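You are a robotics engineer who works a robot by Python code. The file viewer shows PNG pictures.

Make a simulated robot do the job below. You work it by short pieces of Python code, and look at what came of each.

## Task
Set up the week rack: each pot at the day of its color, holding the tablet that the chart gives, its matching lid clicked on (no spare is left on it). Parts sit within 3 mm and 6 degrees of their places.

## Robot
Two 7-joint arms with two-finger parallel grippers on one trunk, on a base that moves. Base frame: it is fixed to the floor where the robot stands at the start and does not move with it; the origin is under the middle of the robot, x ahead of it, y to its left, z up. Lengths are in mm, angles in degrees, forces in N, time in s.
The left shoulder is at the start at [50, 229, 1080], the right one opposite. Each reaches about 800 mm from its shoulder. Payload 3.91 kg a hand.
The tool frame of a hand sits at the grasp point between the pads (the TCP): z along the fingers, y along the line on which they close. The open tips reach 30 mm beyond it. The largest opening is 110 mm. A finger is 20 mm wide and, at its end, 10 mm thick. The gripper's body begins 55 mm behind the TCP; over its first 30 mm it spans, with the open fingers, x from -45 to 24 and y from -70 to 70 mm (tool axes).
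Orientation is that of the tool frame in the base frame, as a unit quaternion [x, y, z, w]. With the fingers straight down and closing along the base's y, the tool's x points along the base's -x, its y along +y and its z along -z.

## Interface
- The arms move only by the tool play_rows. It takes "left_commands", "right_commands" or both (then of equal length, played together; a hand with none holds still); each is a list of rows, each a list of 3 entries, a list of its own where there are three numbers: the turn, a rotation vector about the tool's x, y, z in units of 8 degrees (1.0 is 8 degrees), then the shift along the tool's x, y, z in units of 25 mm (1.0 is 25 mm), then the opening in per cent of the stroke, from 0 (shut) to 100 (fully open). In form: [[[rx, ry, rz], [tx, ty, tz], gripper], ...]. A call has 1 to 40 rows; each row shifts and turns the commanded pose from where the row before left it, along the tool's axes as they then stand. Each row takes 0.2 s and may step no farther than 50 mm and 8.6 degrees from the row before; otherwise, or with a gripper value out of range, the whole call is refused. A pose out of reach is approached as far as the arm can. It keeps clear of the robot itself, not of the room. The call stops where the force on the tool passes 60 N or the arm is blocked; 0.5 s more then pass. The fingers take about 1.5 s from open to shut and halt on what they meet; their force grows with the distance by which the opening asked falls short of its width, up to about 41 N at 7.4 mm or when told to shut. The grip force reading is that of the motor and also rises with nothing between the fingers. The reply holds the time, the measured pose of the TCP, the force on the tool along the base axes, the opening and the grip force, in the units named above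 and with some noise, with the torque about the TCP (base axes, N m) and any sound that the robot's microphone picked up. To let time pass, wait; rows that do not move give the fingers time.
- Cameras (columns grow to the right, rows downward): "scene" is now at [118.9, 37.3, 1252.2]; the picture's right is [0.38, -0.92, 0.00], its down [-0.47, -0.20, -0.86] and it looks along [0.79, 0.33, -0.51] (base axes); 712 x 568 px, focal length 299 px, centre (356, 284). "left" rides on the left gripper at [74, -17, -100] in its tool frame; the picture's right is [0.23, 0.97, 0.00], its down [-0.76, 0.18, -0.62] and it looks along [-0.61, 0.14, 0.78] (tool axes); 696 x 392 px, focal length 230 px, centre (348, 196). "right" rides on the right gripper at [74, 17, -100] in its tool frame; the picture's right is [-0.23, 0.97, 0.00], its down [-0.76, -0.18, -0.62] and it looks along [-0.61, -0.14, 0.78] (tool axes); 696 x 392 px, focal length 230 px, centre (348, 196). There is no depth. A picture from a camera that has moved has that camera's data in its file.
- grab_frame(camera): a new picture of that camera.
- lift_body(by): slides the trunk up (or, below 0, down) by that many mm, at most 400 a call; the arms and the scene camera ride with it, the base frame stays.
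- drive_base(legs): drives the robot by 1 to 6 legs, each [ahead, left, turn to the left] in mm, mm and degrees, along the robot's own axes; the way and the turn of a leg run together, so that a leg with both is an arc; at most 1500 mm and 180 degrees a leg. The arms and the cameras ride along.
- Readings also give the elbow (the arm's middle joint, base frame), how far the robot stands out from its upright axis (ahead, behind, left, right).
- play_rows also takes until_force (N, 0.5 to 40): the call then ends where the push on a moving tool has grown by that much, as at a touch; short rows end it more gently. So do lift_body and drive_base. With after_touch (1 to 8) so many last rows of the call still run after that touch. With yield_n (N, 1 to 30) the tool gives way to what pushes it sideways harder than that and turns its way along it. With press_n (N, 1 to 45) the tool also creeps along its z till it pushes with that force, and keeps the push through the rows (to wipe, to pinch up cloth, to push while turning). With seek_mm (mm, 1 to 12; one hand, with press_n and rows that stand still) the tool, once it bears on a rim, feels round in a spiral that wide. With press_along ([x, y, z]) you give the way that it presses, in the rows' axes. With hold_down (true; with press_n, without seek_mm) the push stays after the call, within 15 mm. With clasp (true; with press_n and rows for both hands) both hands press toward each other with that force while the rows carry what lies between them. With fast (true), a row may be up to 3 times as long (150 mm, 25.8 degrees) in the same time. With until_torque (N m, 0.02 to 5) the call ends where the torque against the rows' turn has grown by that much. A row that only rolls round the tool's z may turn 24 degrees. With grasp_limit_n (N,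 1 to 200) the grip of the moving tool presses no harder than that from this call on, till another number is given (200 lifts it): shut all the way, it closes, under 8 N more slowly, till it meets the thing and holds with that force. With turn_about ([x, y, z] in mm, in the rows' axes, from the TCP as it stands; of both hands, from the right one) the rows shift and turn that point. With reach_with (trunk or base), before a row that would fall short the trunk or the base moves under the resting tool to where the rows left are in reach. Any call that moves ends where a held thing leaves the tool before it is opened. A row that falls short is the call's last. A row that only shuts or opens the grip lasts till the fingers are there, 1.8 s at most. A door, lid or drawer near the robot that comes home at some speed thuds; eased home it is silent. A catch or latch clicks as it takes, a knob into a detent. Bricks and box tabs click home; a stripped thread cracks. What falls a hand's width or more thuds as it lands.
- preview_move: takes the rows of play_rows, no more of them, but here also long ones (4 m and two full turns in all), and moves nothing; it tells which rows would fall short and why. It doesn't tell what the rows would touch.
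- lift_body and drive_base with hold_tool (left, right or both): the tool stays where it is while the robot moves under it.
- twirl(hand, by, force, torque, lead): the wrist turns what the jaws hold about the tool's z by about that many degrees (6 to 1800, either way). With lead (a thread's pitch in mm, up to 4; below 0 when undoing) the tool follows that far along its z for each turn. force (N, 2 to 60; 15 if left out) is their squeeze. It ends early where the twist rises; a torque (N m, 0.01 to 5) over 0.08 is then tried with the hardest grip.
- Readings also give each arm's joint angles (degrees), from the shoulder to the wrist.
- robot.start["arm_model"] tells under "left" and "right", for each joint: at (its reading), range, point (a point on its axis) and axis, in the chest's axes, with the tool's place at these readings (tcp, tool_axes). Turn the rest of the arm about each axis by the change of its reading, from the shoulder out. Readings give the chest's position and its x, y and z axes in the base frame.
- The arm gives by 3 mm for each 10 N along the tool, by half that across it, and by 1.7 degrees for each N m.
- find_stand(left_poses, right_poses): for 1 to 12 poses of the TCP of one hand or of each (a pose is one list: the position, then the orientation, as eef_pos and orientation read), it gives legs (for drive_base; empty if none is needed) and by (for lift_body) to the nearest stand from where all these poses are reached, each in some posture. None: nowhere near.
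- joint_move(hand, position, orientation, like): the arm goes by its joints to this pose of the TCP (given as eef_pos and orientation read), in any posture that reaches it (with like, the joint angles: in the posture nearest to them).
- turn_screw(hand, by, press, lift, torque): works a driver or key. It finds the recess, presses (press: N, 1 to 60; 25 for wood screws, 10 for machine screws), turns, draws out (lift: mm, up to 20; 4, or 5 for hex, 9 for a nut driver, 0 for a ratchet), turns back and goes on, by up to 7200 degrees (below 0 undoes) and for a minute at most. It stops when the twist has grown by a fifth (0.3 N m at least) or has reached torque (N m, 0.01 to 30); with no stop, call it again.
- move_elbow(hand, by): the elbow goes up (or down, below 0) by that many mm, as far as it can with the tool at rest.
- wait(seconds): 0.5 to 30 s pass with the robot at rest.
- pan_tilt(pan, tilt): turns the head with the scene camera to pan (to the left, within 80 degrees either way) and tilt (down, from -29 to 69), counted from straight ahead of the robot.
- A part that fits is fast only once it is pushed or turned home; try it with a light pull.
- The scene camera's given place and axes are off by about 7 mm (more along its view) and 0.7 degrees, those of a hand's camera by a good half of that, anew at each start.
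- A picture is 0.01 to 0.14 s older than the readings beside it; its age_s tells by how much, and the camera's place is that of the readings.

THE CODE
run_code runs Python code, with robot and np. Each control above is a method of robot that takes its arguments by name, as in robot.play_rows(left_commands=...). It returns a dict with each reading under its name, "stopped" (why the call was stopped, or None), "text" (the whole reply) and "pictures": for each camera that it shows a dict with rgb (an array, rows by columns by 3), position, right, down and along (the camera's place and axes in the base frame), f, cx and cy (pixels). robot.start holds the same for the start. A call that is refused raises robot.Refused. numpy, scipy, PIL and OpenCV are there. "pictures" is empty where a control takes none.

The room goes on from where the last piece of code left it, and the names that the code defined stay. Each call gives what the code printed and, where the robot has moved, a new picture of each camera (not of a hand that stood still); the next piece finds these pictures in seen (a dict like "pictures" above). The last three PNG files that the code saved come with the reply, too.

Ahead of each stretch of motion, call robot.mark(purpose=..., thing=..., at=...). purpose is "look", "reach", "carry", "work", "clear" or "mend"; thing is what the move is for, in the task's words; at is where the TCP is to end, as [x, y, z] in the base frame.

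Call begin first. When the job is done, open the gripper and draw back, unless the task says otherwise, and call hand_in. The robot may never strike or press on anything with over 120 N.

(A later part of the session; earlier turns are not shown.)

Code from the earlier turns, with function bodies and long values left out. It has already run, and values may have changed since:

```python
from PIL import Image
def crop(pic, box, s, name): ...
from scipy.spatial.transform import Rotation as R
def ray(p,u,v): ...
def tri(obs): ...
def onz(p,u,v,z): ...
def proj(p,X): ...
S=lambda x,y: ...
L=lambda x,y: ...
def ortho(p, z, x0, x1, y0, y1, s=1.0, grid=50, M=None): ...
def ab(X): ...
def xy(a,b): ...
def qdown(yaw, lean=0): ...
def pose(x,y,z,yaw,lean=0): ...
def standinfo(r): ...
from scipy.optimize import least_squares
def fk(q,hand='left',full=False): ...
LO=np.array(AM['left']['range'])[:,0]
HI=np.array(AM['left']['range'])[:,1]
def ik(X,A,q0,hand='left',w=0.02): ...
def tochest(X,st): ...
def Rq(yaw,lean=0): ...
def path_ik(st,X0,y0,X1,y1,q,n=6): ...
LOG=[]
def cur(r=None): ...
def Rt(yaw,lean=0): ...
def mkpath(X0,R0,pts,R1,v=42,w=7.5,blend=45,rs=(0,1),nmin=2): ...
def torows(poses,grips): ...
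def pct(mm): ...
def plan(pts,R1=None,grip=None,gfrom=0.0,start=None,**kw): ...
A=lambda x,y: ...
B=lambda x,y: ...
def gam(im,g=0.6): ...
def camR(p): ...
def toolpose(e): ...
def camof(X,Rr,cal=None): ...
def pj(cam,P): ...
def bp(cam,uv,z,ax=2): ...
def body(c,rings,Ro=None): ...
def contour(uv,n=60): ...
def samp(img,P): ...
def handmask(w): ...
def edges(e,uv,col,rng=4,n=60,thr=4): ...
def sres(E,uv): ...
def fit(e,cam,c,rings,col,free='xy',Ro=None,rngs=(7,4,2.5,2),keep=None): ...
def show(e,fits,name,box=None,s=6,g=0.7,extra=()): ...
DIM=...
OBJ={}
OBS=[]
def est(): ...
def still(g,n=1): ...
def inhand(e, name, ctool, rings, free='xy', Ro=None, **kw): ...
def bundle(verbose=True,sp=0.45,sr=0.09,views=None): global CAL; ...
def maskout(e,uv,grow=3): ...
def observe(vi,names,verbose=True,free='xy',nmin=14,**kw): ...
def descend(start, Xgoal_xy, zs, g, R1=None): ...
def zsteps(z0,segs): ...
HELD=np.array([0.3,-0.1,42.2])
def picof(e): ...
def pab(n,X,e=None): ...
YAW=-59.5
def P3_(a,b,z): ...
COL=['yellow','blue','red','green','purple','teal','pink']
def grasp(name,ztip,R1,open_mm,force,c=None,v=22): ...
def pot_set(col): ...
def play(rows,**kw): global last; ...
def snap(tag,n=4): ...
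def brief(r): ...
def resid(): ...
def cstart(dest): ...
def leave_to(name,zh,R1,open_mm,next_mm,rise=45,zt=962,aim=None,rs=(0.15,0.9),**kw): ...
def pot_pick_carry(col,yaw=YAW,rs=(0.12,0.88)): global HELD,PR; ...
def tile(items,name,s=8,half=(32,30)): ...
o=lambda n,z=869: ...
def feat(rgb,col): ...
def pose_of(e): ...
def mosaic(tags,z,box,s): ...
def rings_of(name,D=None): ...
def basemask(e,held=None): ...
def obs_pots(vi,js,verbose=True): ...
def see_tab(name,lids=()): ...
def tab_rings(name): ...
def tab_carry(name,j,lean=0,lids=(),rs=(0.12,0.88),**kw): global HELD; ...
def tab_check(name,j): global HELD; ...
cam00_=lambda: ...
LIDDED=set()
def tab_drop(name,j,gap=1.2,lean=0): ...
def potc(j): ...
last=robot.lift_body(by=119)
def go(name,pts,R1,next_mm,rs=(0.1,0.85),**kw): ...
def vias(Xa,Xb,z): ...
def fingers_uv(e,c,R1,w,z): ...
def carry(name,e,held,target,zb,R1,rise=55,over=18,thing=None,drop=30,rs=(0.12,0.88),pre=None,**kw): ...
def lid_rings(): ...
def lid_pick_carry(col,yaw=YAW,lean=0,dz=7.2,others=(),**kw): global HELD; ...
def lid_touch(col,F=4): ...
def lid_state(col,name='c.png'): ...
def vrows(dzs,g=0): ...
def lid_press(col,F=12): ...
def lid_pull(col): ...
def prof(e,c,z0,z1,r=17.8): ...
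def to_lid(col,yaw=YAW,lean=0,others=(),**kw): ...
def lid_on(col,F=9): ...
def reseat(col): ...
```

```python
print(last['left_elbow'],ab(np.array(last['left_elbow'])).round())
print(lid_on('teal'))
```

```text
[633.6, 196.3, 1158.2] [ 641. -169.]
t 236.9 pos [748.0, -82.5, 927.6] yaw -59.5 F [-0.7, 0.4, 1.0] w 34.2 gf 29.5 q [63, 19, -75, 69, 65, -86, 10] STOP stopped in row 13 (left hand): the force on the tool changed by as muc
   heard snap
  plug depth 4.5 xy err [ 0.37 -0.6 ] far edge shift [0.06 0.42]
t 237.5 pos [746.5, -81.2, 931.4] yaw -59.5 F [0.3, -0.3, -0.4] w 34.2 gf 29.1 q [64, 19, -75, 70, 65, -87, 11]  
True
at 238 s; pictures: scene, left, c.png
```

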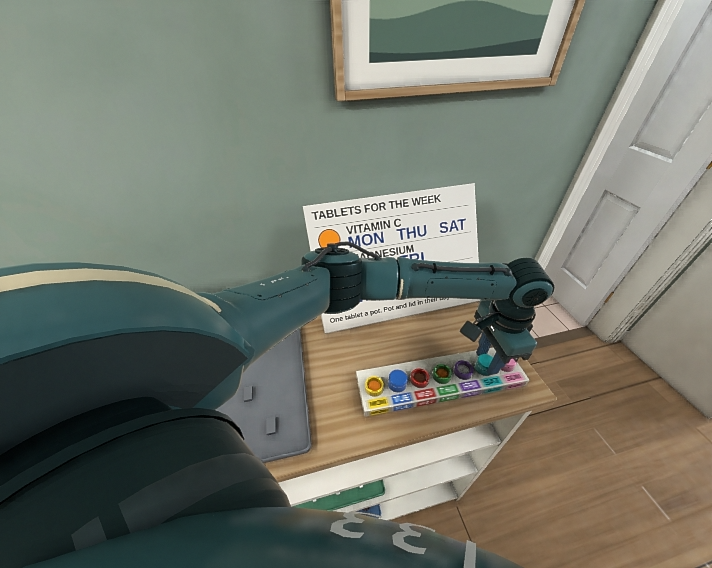

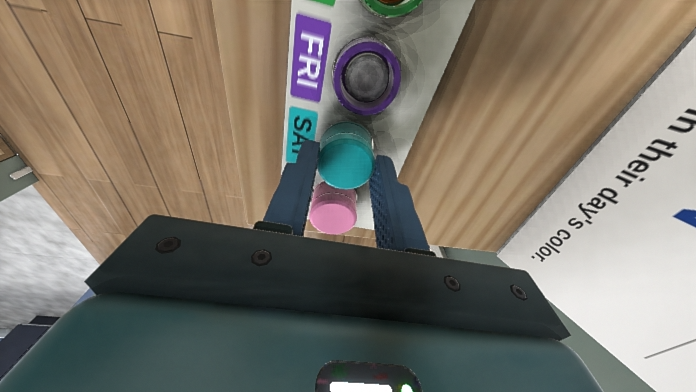

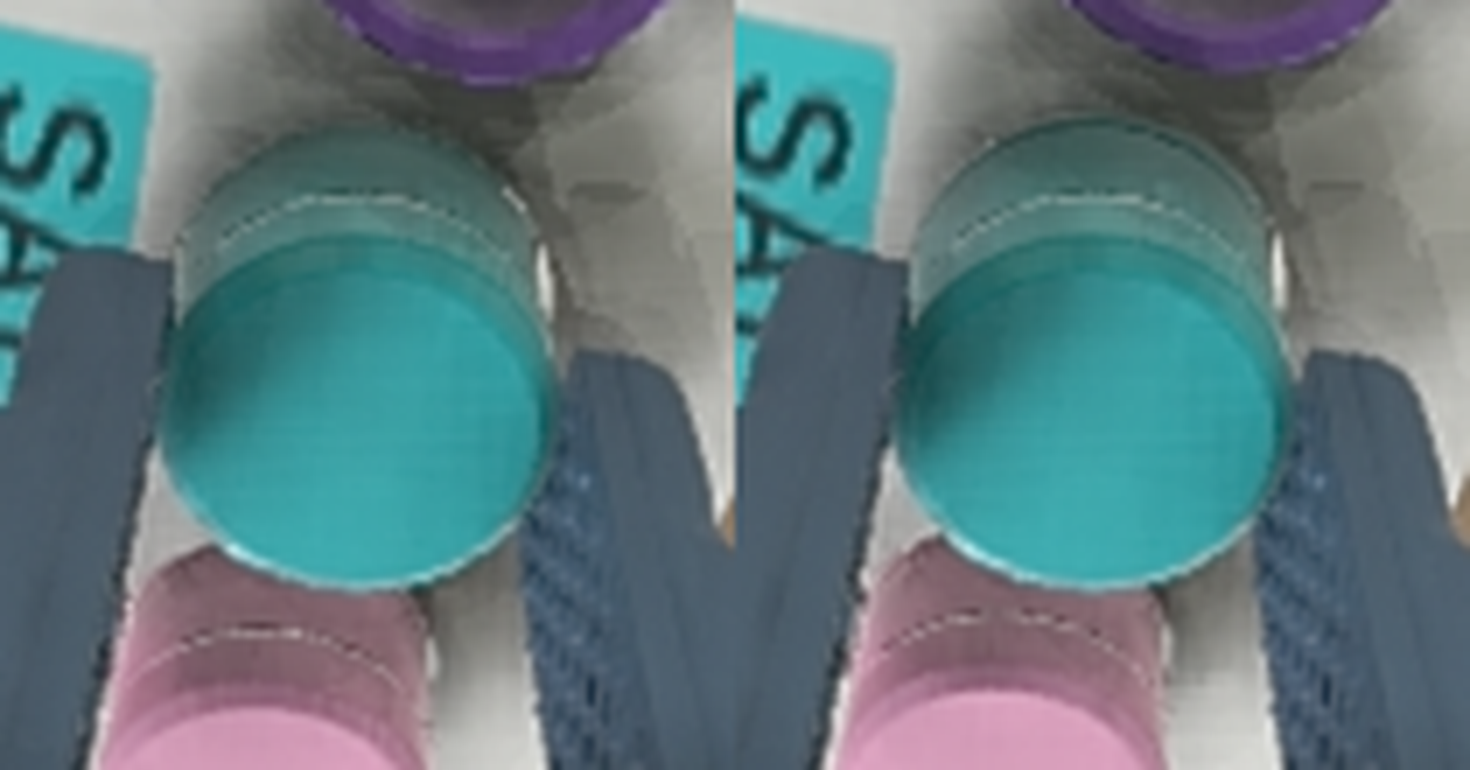

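```python
reseat('teal')
e,fs=to_lid('purple',30.5,6,rs=(0.12,0.78))
assert np.linalg.norm(last['left_ft_force'])<4
lid_pick_carry('purple',30.5,6,dz=8.2,rs=(0.25,0.9))
```

```text
t 238.2 pos [748.6, -81.3, 928.3] yaw -59.5 F [0.5, -0.1, 0.4] w 34.2 gf 29.0 q [63, 19, -75, 69, 65, -86, 10]  
t 243.2 pos [699.4, 612.0, 938.7] yaw 30.4 F [-0.3, -0.1, -0.5] w 50.1 gf 0.0 q [40, 98, -84, 66, 114, -49, 14]  
-1 purple lid [698.2 612.3] [-0.4  0.6] dr 0.00 rms 0.24 60
t 245.3 pos [697.3, 610.2, 902.8] yaw 30.3 F [0.2, 0.5, 0.1] w 34.2 gf 29.0 q [38, 94, -87, 64, 118, -44, 13]  
   left_mean force [-0.05, -0.1, 0.14]
  goal [695.8 610.3 903.6] got [696.1 610.7 903.9]
held [ 1.64 -0.32 38.4 ] [ 0.89 -0.31 38.4 ] [ 0.22 -0.1  39.8 ] 0.3 39
t 250.0 pos [723.9, -36.3, 952.7] yaw -59.4 F [0.2, -0.1, 0.3] w 34.2 gf 29.0 q [59, 32, -70, 91, 62, -86, 16]  
held now (array([ 0.73, -0.44, 38.4 ]), 0.41, 35)
  carry purple lid green rim [1.4 0.2] 0.2 30
plug bottom [724.24 -39.78 914.89] pot [723.83 -40.41] mouth [723.78 -40.35] rim [723.88 -40.47]
at 250 s; pictures: scene, left, a.png, b.png
```

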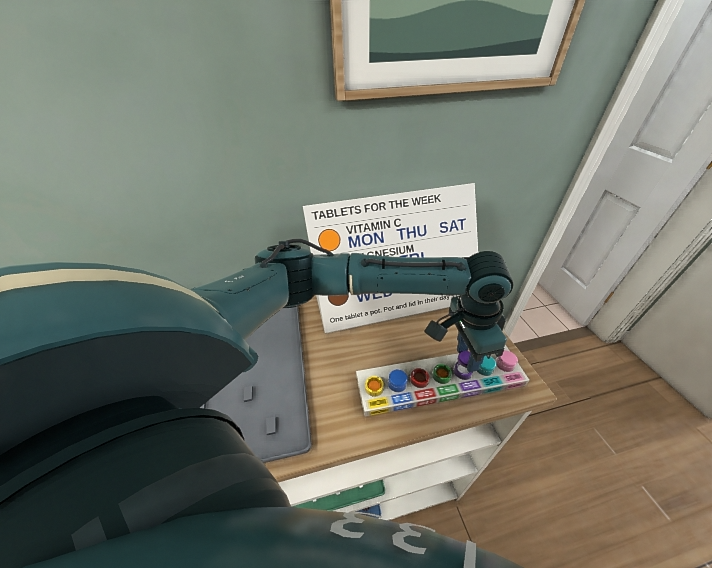

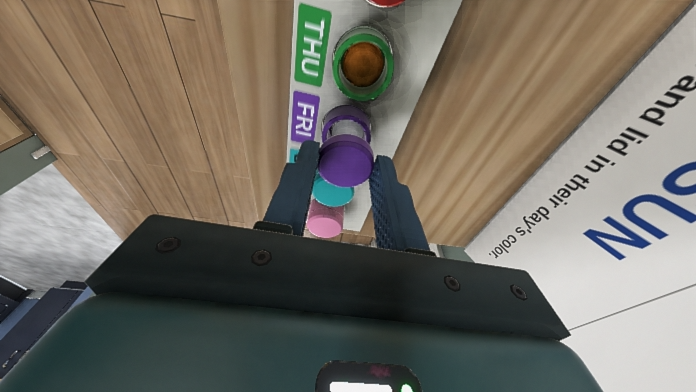

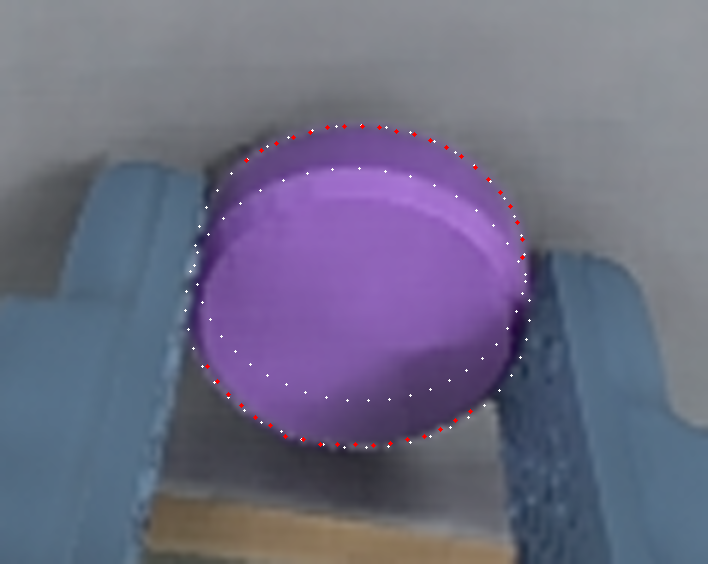

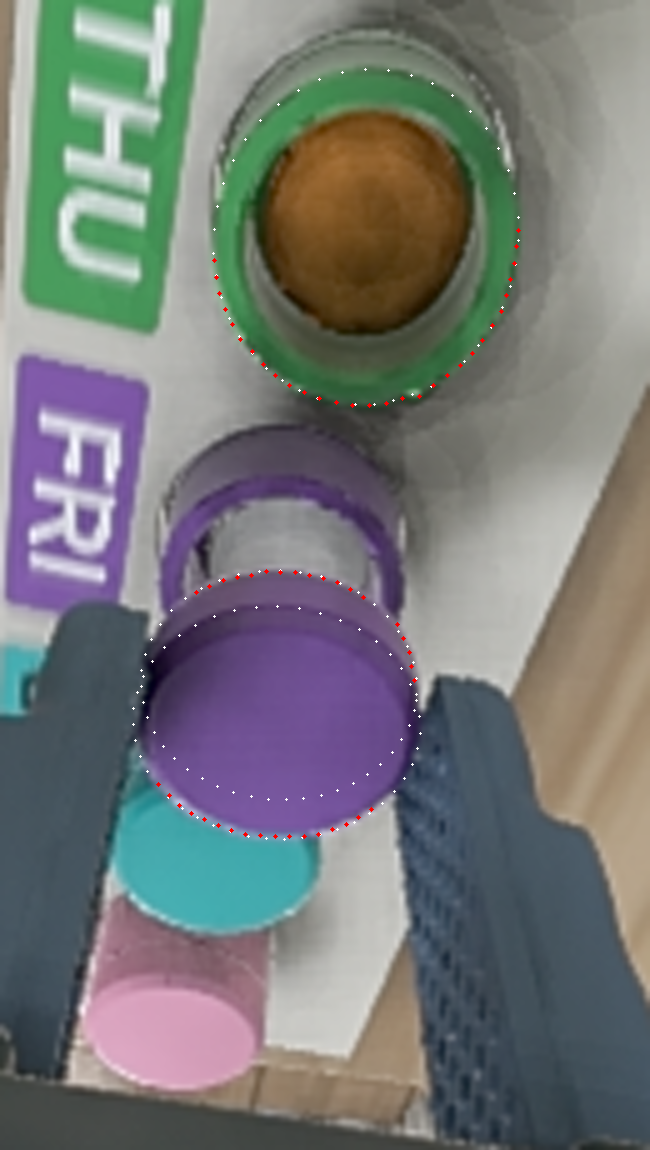

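```python
e=LOG[-1];cam=camof(*e['pose'])
f=fit(e,cam,potc(4),rings_of('purple mouth'),'white','xy',rngs=(3,2));print(f['c'][:2].round(2),potc(4).round(2),f['n'],round(f['rms'],2))
assert np.linalg.norm(f['c'][:2]-potc(4))<1.2
print(lid_on('purple'))
```

```text
[723.58 -39.46] [723.83 -40.41] 30 0.46
t 253.2 pos [723.7, -38.6, 928.6] yaw -59.4 F [-0.5, -0.6, 1.4] w 34.2 gf 29.0 q [57, 31, -71, 89, 60, -84, 15] STOP stopped in row 13 (left hand): the force on the tool changed by as muc
   heard snap
  plug depth 3.9 xy err [ 0.32 -0.04] far edge shift [-0.01 -0.08]
t 253.9 pos [722.3, -37.3, 930.8] yaw -59.4 F [-0.9, -0.3, -0.2] w 34.2 gf 29.1 q [57, 31, -71, 89, 61, -84, 16]  
True
at 254 s; pictures: scene, left, c.png
```

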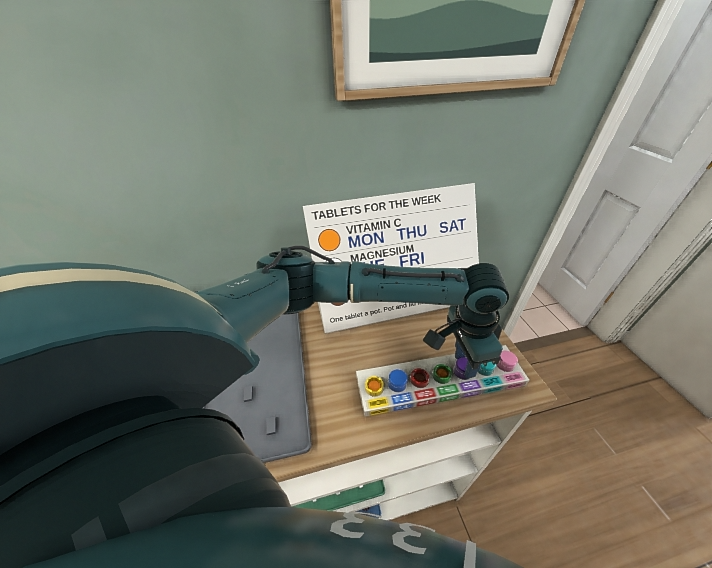

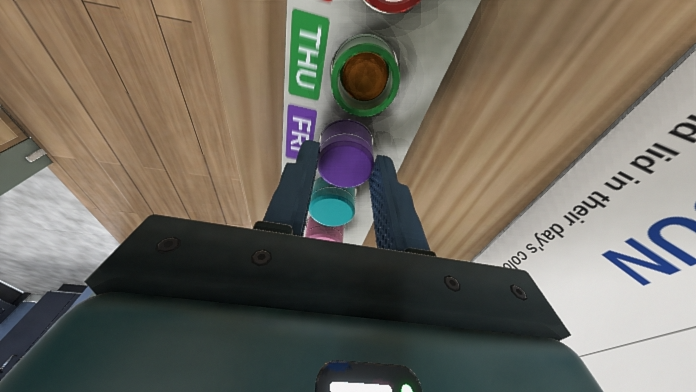

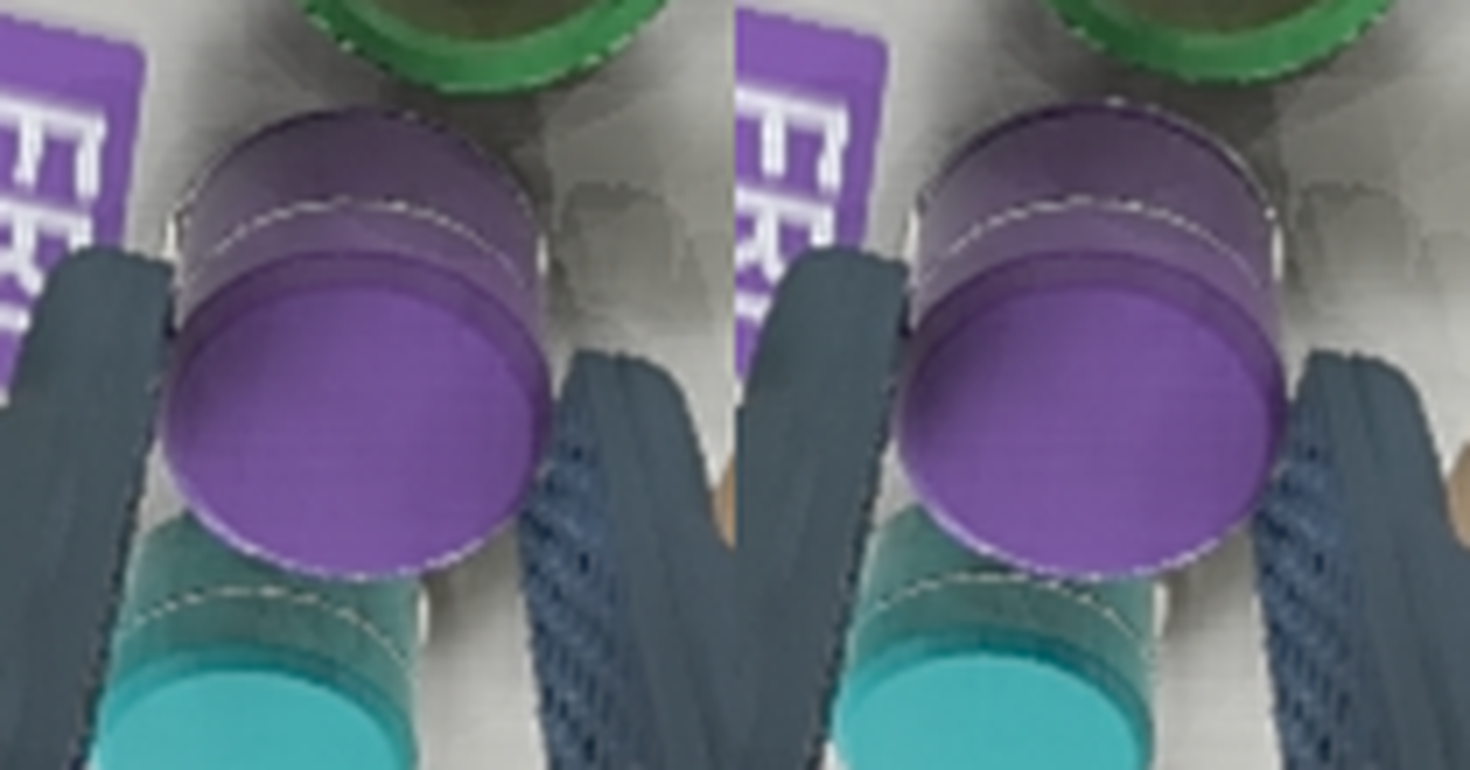

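```python
reseat('purple')
e,fs=to_lid('green')
lid_pick_carry('green',dz=8.0)
print(last['left_elbow'])
```

```text
t 254.7 pos [723.7, -38.0, 929.0] yaw -59.4 F [-0.1, 0.0, 0.7] w 34.2 gf 28.4 q [57, 31, -71, 89, 60, -84, 15]  
t 258.8 pos [543.1, 477.1, 937.7] yaw -59.4 F [0.0, 0.0, -0.3] w 50.3 gf 0.0 q [36, 118, -93, 116, 92, -33, -41]  
-1 green lid [542.5 477.4] [0.  0.3] dr 0.00 rms 0.25 60
t 260.7 pos [543.7, 477.2, 903.1] yaw -59.6 F [-1.0, -0.3, 0.3] w 34.7 gf 29.9 q [34, 112, -96, 112, 88, -29, -38]  
   left_mean force [-0.14, 0.07, -0.22]
  goal [542.5 477.2 903.7] got [543.8 477.4 903.3]
held [ 0.57 -1.28 37.61] [ 0.41 -0.51 37.61] [ 0.33 -0.48 37.77] 0.24 39
t 264.3 pos [701.4, 0.2, 953.2] yaw -59.5 F [-0.4, 0.1, 0.3] w 34.7 gf 29.9 q [56, 35, -68, 96, 63, -94, 17]  
held now (array([ 0.42, -0.46, 37.61]), 0.16, 35)
  carry green lid red rim [-0.3  0.5] 0.18 32
  carry green lid green mouth [0.7 0.2] 0.27 18
plug bottom [700.71  -0.19 915.96] pot [699.99  -0.59] mouth [699.97  -0.56] rim [700.02  -0.61]
[614.5, 283.4, 1135.3]
at 264 s; pictures: scene, left, a.png, b.png
```

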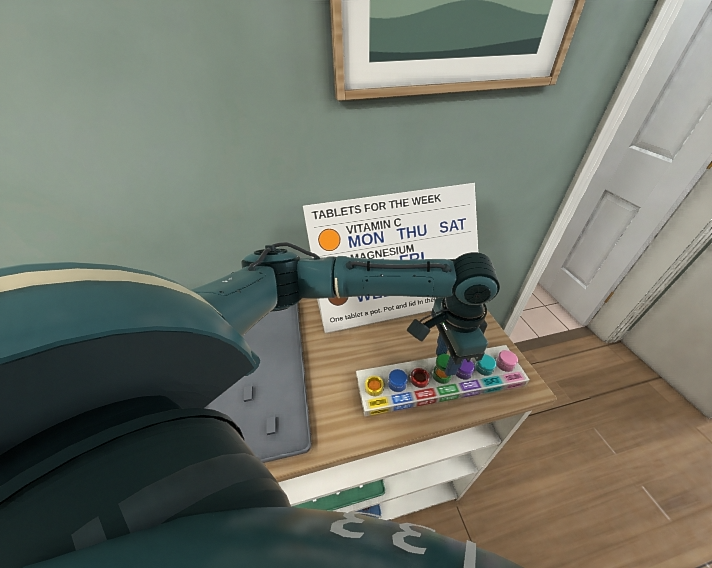

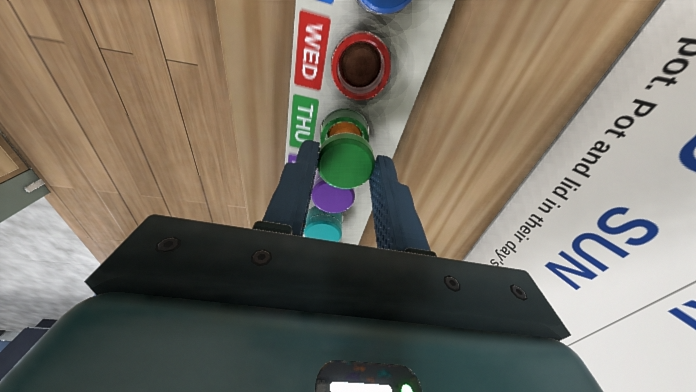

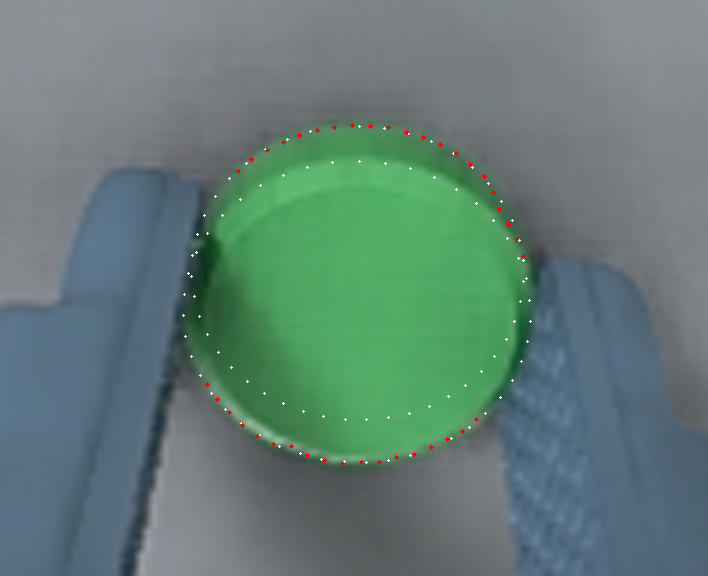

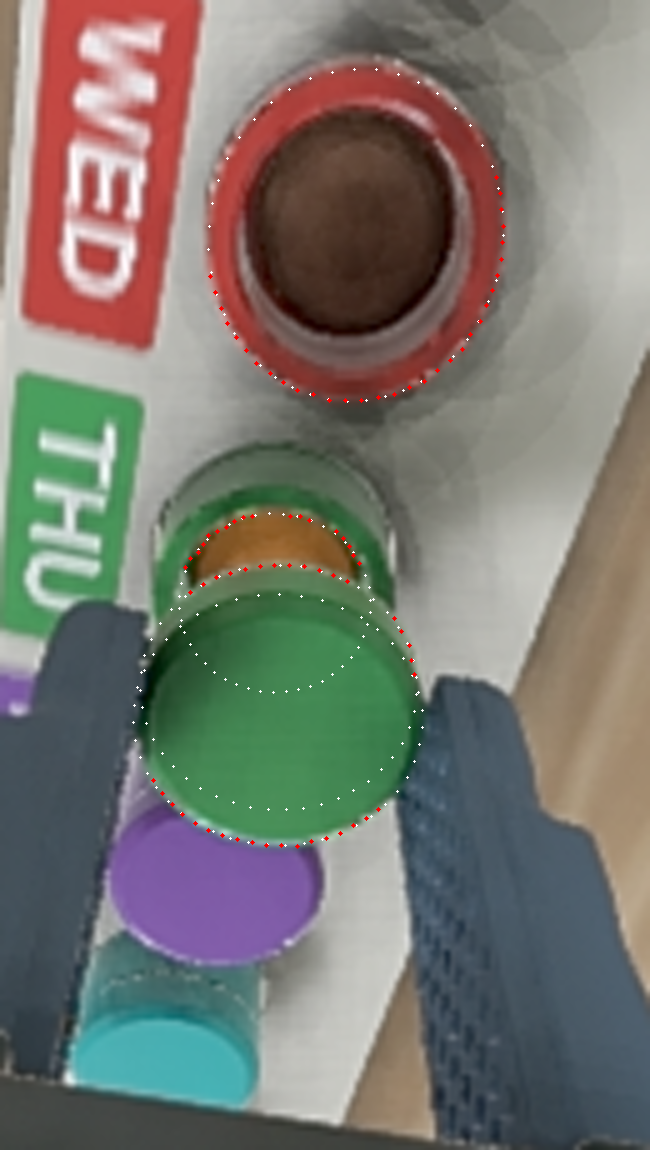

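```python
print(lid_on('green'))
cp=last['chest position'];st=(cp[0],cp[1],-21.9,cp[2]);qn=np.array(last['left_joint angles'])
for n,yaw in (('red lid',20.5),('yellow lid',YAW)):
  for q1 in (10,20,30,40,50,60,70):
    Xc,Rz=tochest(np.r_[OBJ[n],903],st);best=None
    for q5 in (100,-80):
        def ff(v):
            q=np.r_[q1,v];x,a=fk(q);return np.r_[x-Xc,np.degrees(R.from_matrix(a@(Rz.T@Rq(yaw)).T).as_rotvec())*3]
        s=least_squares(ff,[130,-130,110,q5,-15,0],bounds=(LO[1:],HI[1:]))
        if best is None or s.cost<best.cost-1e-3: best=s
    print(n,q1,best.x.round(),round(np.sqrt(2*best.cost),1))
```

```text
t 267.3 pos [701.0, -0.5, 928.4] yaw -59.6 F [0.3, -0.3, 1.2] w 34.7 gf 30.2 q [54, 35, -69, 94, 61, -91, 16] STOP stopped in row 12 (left hand): the force on the tool changed by as muc
   heard snap
  plug depth 3.5 xy err [-0.02 -0.38] far edge shift [0.07 0.47]
t 267.9 pos [701.0, -1.0, 932.3] yaw -59.5 F [-0.5, -0.2, 0.1] w 34.7 gf 29.7 q [54, 35, -68, 95, 61, -91, 16]  
True
red lid 10 [ 111. -127.  115.   95.   24.   23.] 0.0
red lid 20 [ 114. -133.  115.   93.   19.   22.] 0.0
red lid 30 [ 118. -137.  115.   90.   13.   22.] 0.0
red lid 40 [ 124. -141.  115.   80.    5.   27.] 0.0
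red lid 50 [ 132. -142.  115.   97.   -6.    3.] 0.0
red lid 60 [ 141. -141.  115.   88.  -18.    5.] 0.0
red lid 70 [ 147. -139.  113.   83.  -31.    4.] 12.2
yellow lid 10 [ 108. -123.   90.   51.   28.   -6.] 0.0
yellow lid 20 [ 110. -129.   90.   42.   25.    1.] 0.0
yellow lid 30 [ 113. -133.   90.   28.   23.   11.] 0.0
yellow lid 40 [ 118. -136.   90.    7.   21.   27.] 0.0
yellow lid 50 [ 123. -137.   90.  160.  -22. -132.] 0.0
yellow lid 60 [ 129. -136.   90.  135.  -27. -114.] 0.0
yellow lid 70 [ 136. -134.   90.  115.  -35. -103.] 0.0
at 268 s; pictures: scene, left, c.png
```

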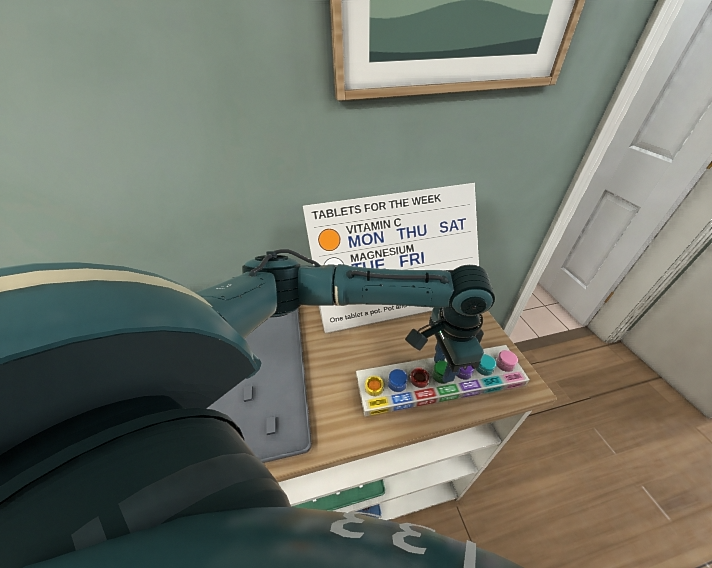

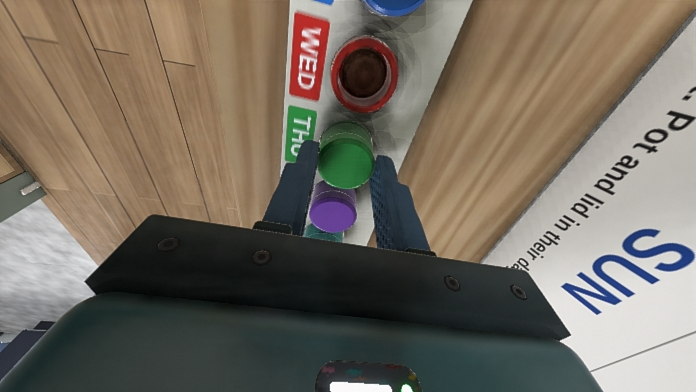

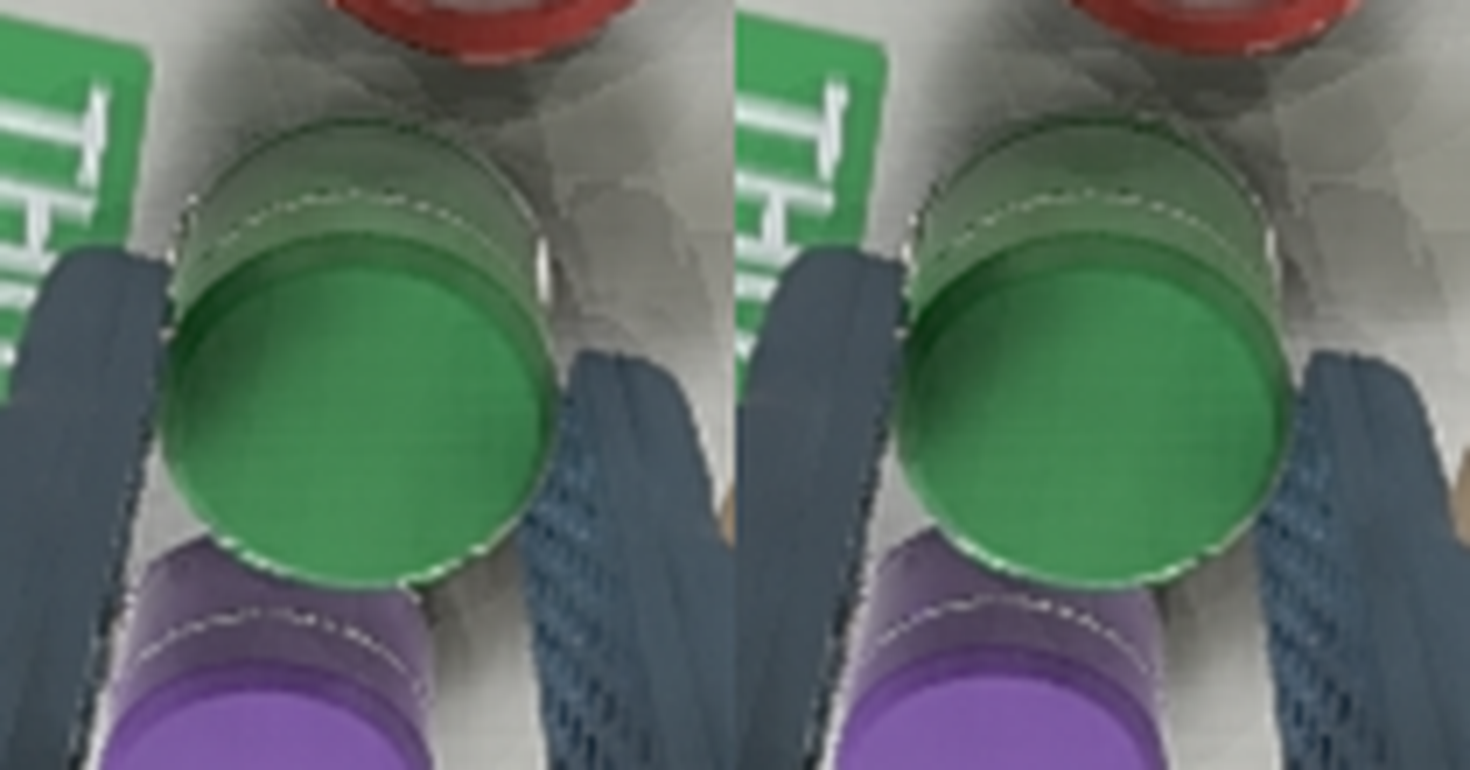

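```python
reseat('green')
e,fs=to_lid('red',20.5,others=['yellow lid'])
show(e,fs,'a.png',(250,60,450,220),6,extra=fingers_uv(e,OBJ['red lid'],Rt(20.5),47,872))
print(last['left_elbow'])
```

```text
t 268.6 pos [700.4, 0.3, 928.6] yaw -59.5 F [0.2, 0.2, 0.4] w 34.7 gf 29.6 q [54, 35, -69, 94, 60, -91, 16]  
t 273.5 pos [309.3, 526.8, 936.0] yaw 20.4 F [-0.5, 0.7, 0.6] w 49.7 gf 0.0 q [29, 127, -134, 119, 67, 8, 41]  
-1 red lid [309.2 527.5] [-0.5  1.2] dr 0.00 rms 0.20 60
  skip yellow lid None
[347.7, 489.5, 1419.1]
at 274 s; pictures: scene, left, a.png
```

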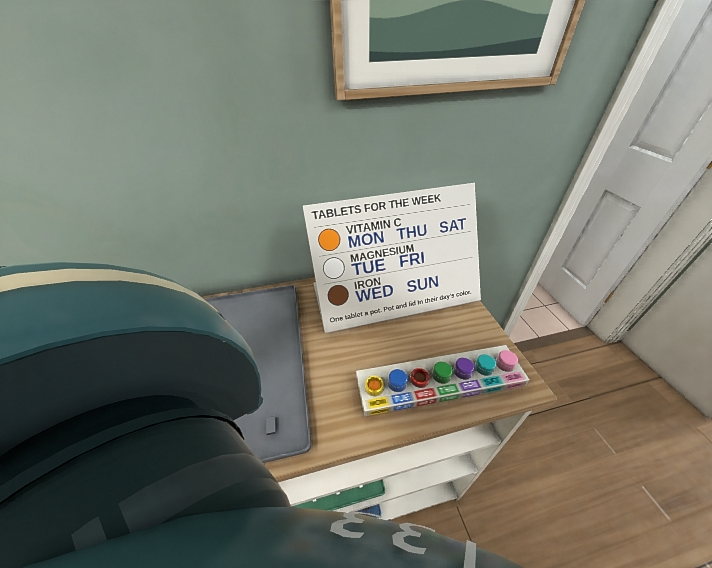

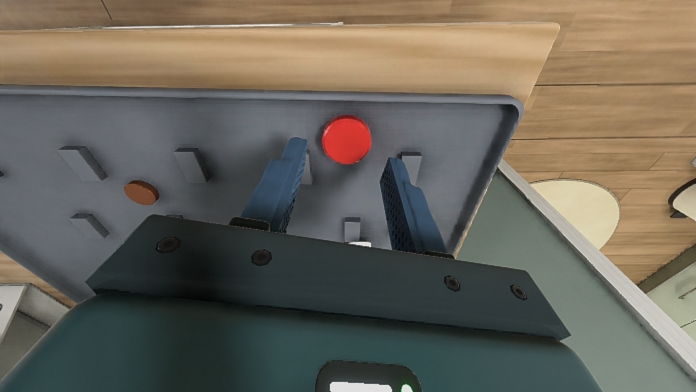

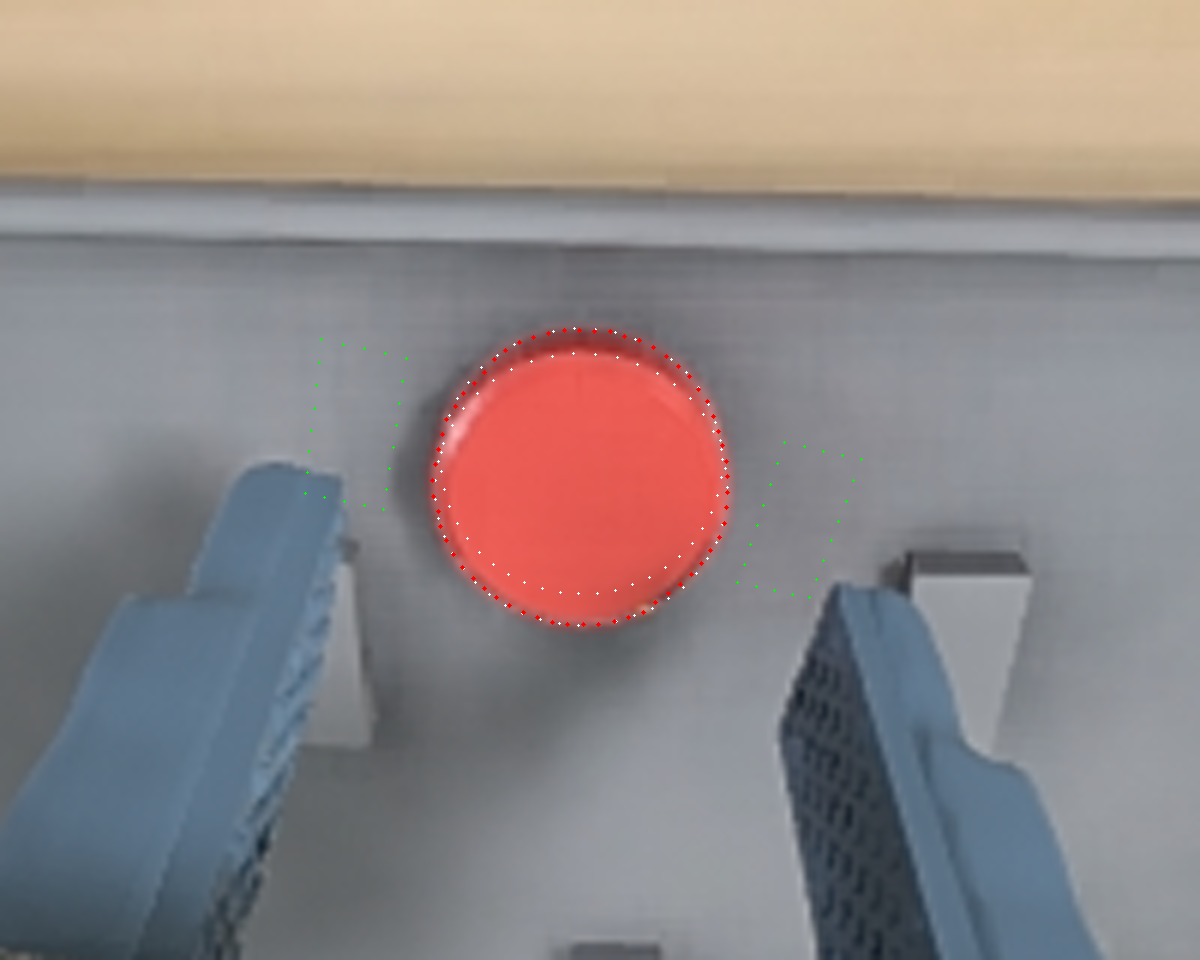

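```python
lid_pick_carry('red',20.5,dz=8.0,rs=(0.15,0.88))
print(last['left_elbow'])
```

```text
t 275.6 pos [309.8, 527.4, 904.1] yaw 20.4 F [-1.3, 0.2, -0.3] w 34.4 gf 30.1 q [42, 126, -141, 115, 68, 2, 37]  
   left_mean force [0.15, 0.4, -0.09]
  goal [309.6 526.6 903.8] got [309.9 528.2 903.9]
held [ 0.84 -1.51 38.14] [ 0.65 -0.32 38.14] [ 0.16 -0.24 39.13] 0.29 39
t 279.9 pos [676.3, 40.2, 956.4] yaw -59.3 F [0.1, 0.0, -0.9] w 34.4 gf 30.0 q [47, 42, -59, 107, 60, -98, 17]  
held now (array([ 0.35, -0.47, 38.14]), 0.22, 36)
  carry red lid red mouth [-0.7  0.7] 0.16 23
plug bottom [675.25  41.22 917.85] pot [675.13  40.61] mouth [674.98  40.7 ] rim [675.28  40.51]
[589.8, 327.6, 1118.0]
at 280 s; pictures: scene, left, a.png, b.png
```

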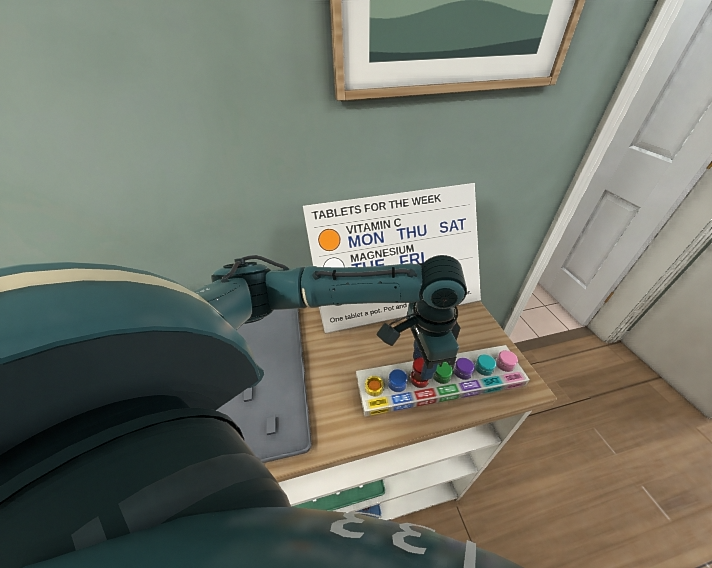

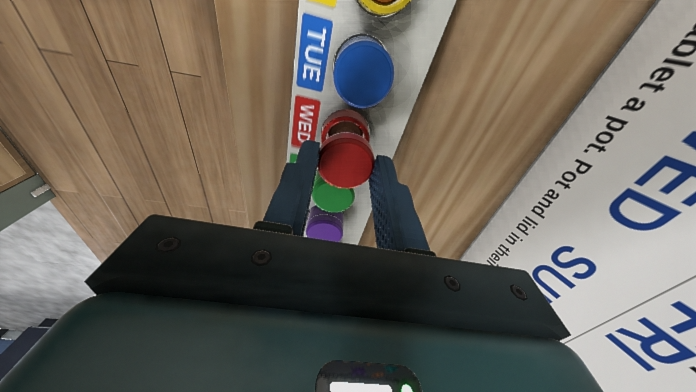

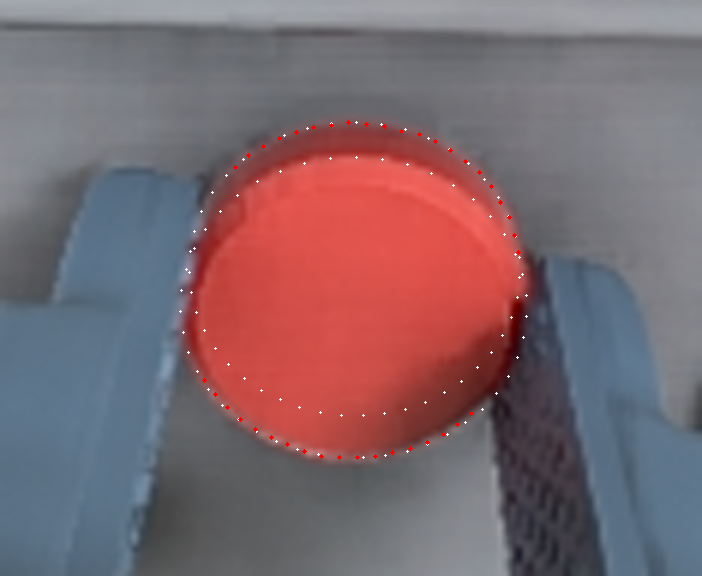

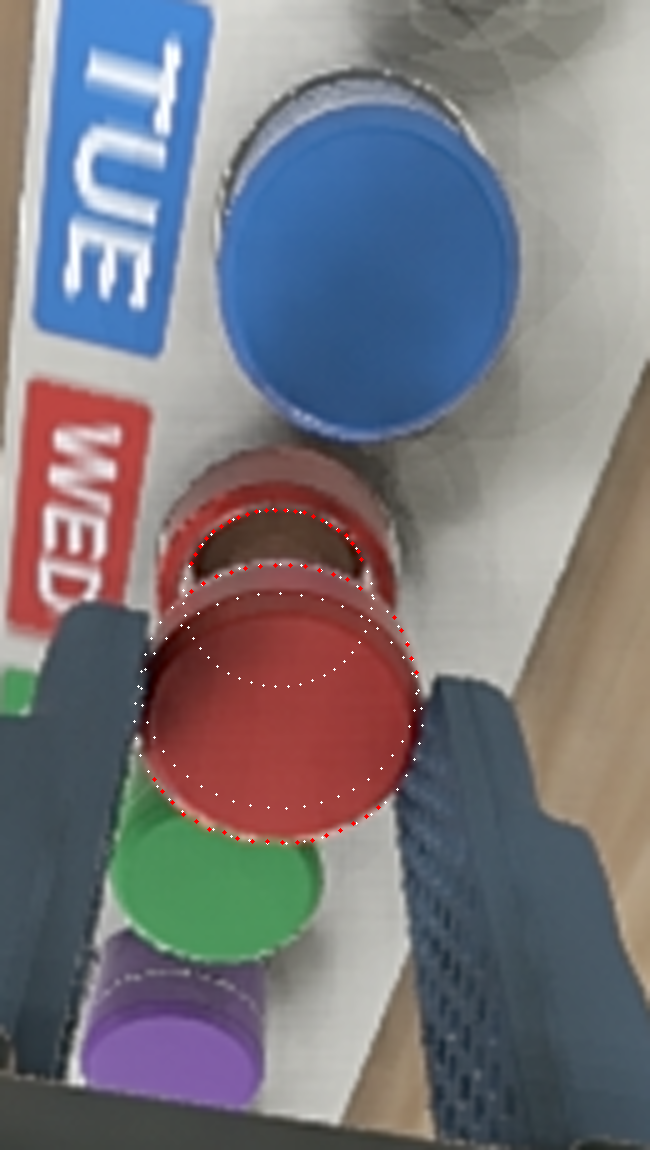

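```python
print(lid_on('red'))
```

```text
t 283.0 pos [675.5, 41.0, 928.9] yaw -59.3 F [-0.3, 0.0, 0.5] w 34.4 gf 29.8 q [44, 41, -60, 104, 57, -94, 16] STOP stopped in row 13 (left hand): the force on the tool changed by as muc
   heard snap
  plug depth 3.0 xy err [-0.18  0.48] far edge shift [-0.2   0.07]
t 283.7 pos [676.9, 41.7, 930.8] yaw -59.2 F [0.1, 0.2, -1.1] w 34.4 gf 30.8 q [45, 41, -60, 105, 58, -95, 16]  
True
at 284 s; pictures: scene, left, c.png
```

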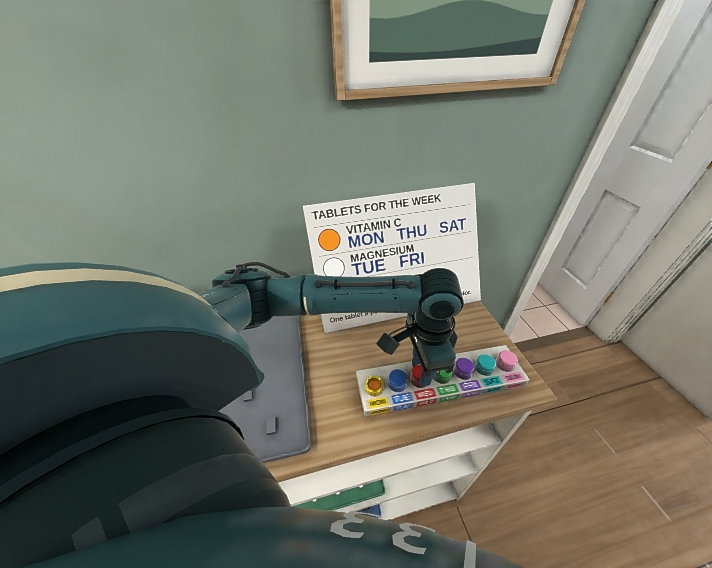

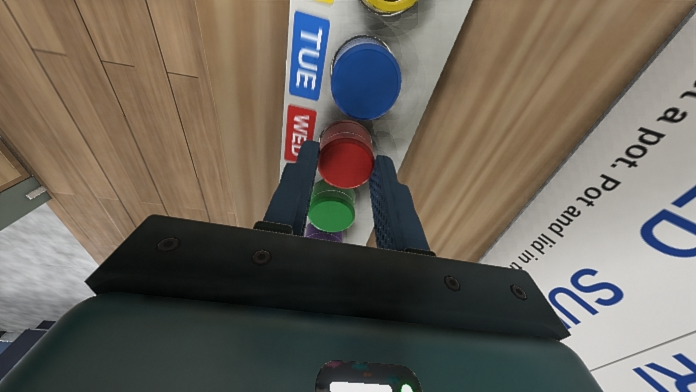

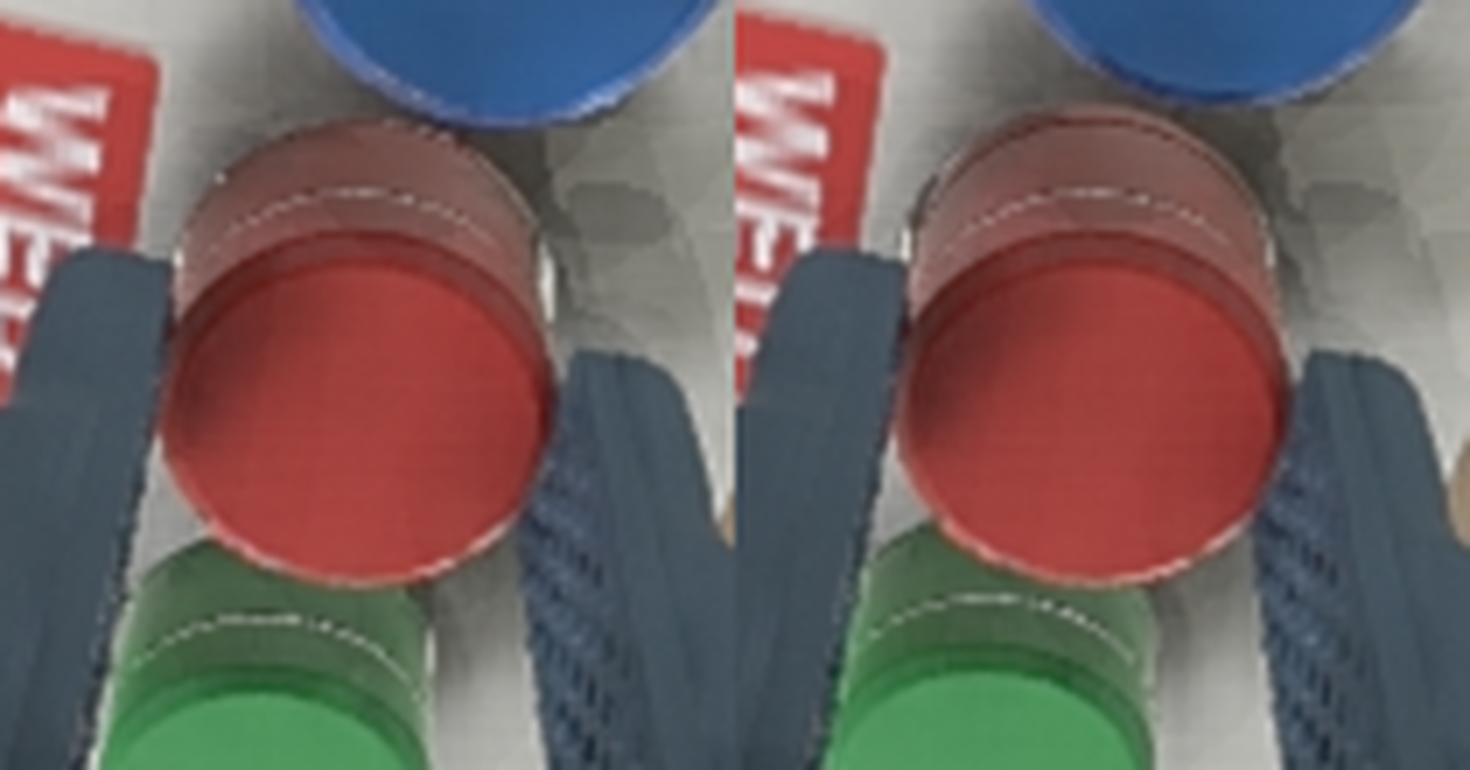

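```python
reseat('red')
e,fs=to_lid('yellow')
Image.fromarray(e['pic']['rgb'].astype(np.uint8)).save('c.png')
lid_pick_carry('yellow',dz=8.0)
print(last['left_elbow'])
```

```text
t 284.5 pos [675.3, 41.3, 928.7] yaw -59.3 F [0.2, -0.8, 0.1] w 34.4 gf 30.4 q [44, 41, -60, 104, 57, -94, 16]  
t 289.4 pos [357.9, 637.7, 938.2] yaw -59.3 F [-0.5, -0.6, -0.3] w 50.3 gf 0.2 q [61, 137, -129, 94, 121, -34, -105]  
-1 yellow lid [357.4 637.3] [ 0.1 -0.2] dr 0.00 rms 0.19 60
t 291.3 pos [357.8, 636.0, 903.5] yaw -59.8 F [0.0, 0.5, 0.0] w 34.4 gf 32.4 q [67, 134, -135, 91, 120, -32, -106]  
   left_mean force [-0.14, -0.03, -0.08]
  goal [357.3 637.4 903.8] got [357.  636.1 904.3]
held [ 1.14  0.75 38.49] [ 0.28 -0.57 38.49] [ 0.4  -0.57 38.31] 0.19 39
t 295.4 pos [628.9, 123.0, 956.4] yaw -59.5 F [-0.2, -0.5, -0.8] w 34.3 gf 32.2 q [29, 55, -45, 123, 58, -98, 15]  
held now (array([ 0.17, -0.37, 38.49]), 0.33, 37)
  carry yellow lid yellow mouth [-0.7  0.8] 0.26 24
plug bottom [629.12 122.84 917.76] pot [628.03 121.93] mouth [628.   121.98] rim [628.06 121.88]
[534.6, 407.3, 1116.3]
at 295 s; pictures: scene, left, c.png, a.png, b.png
```

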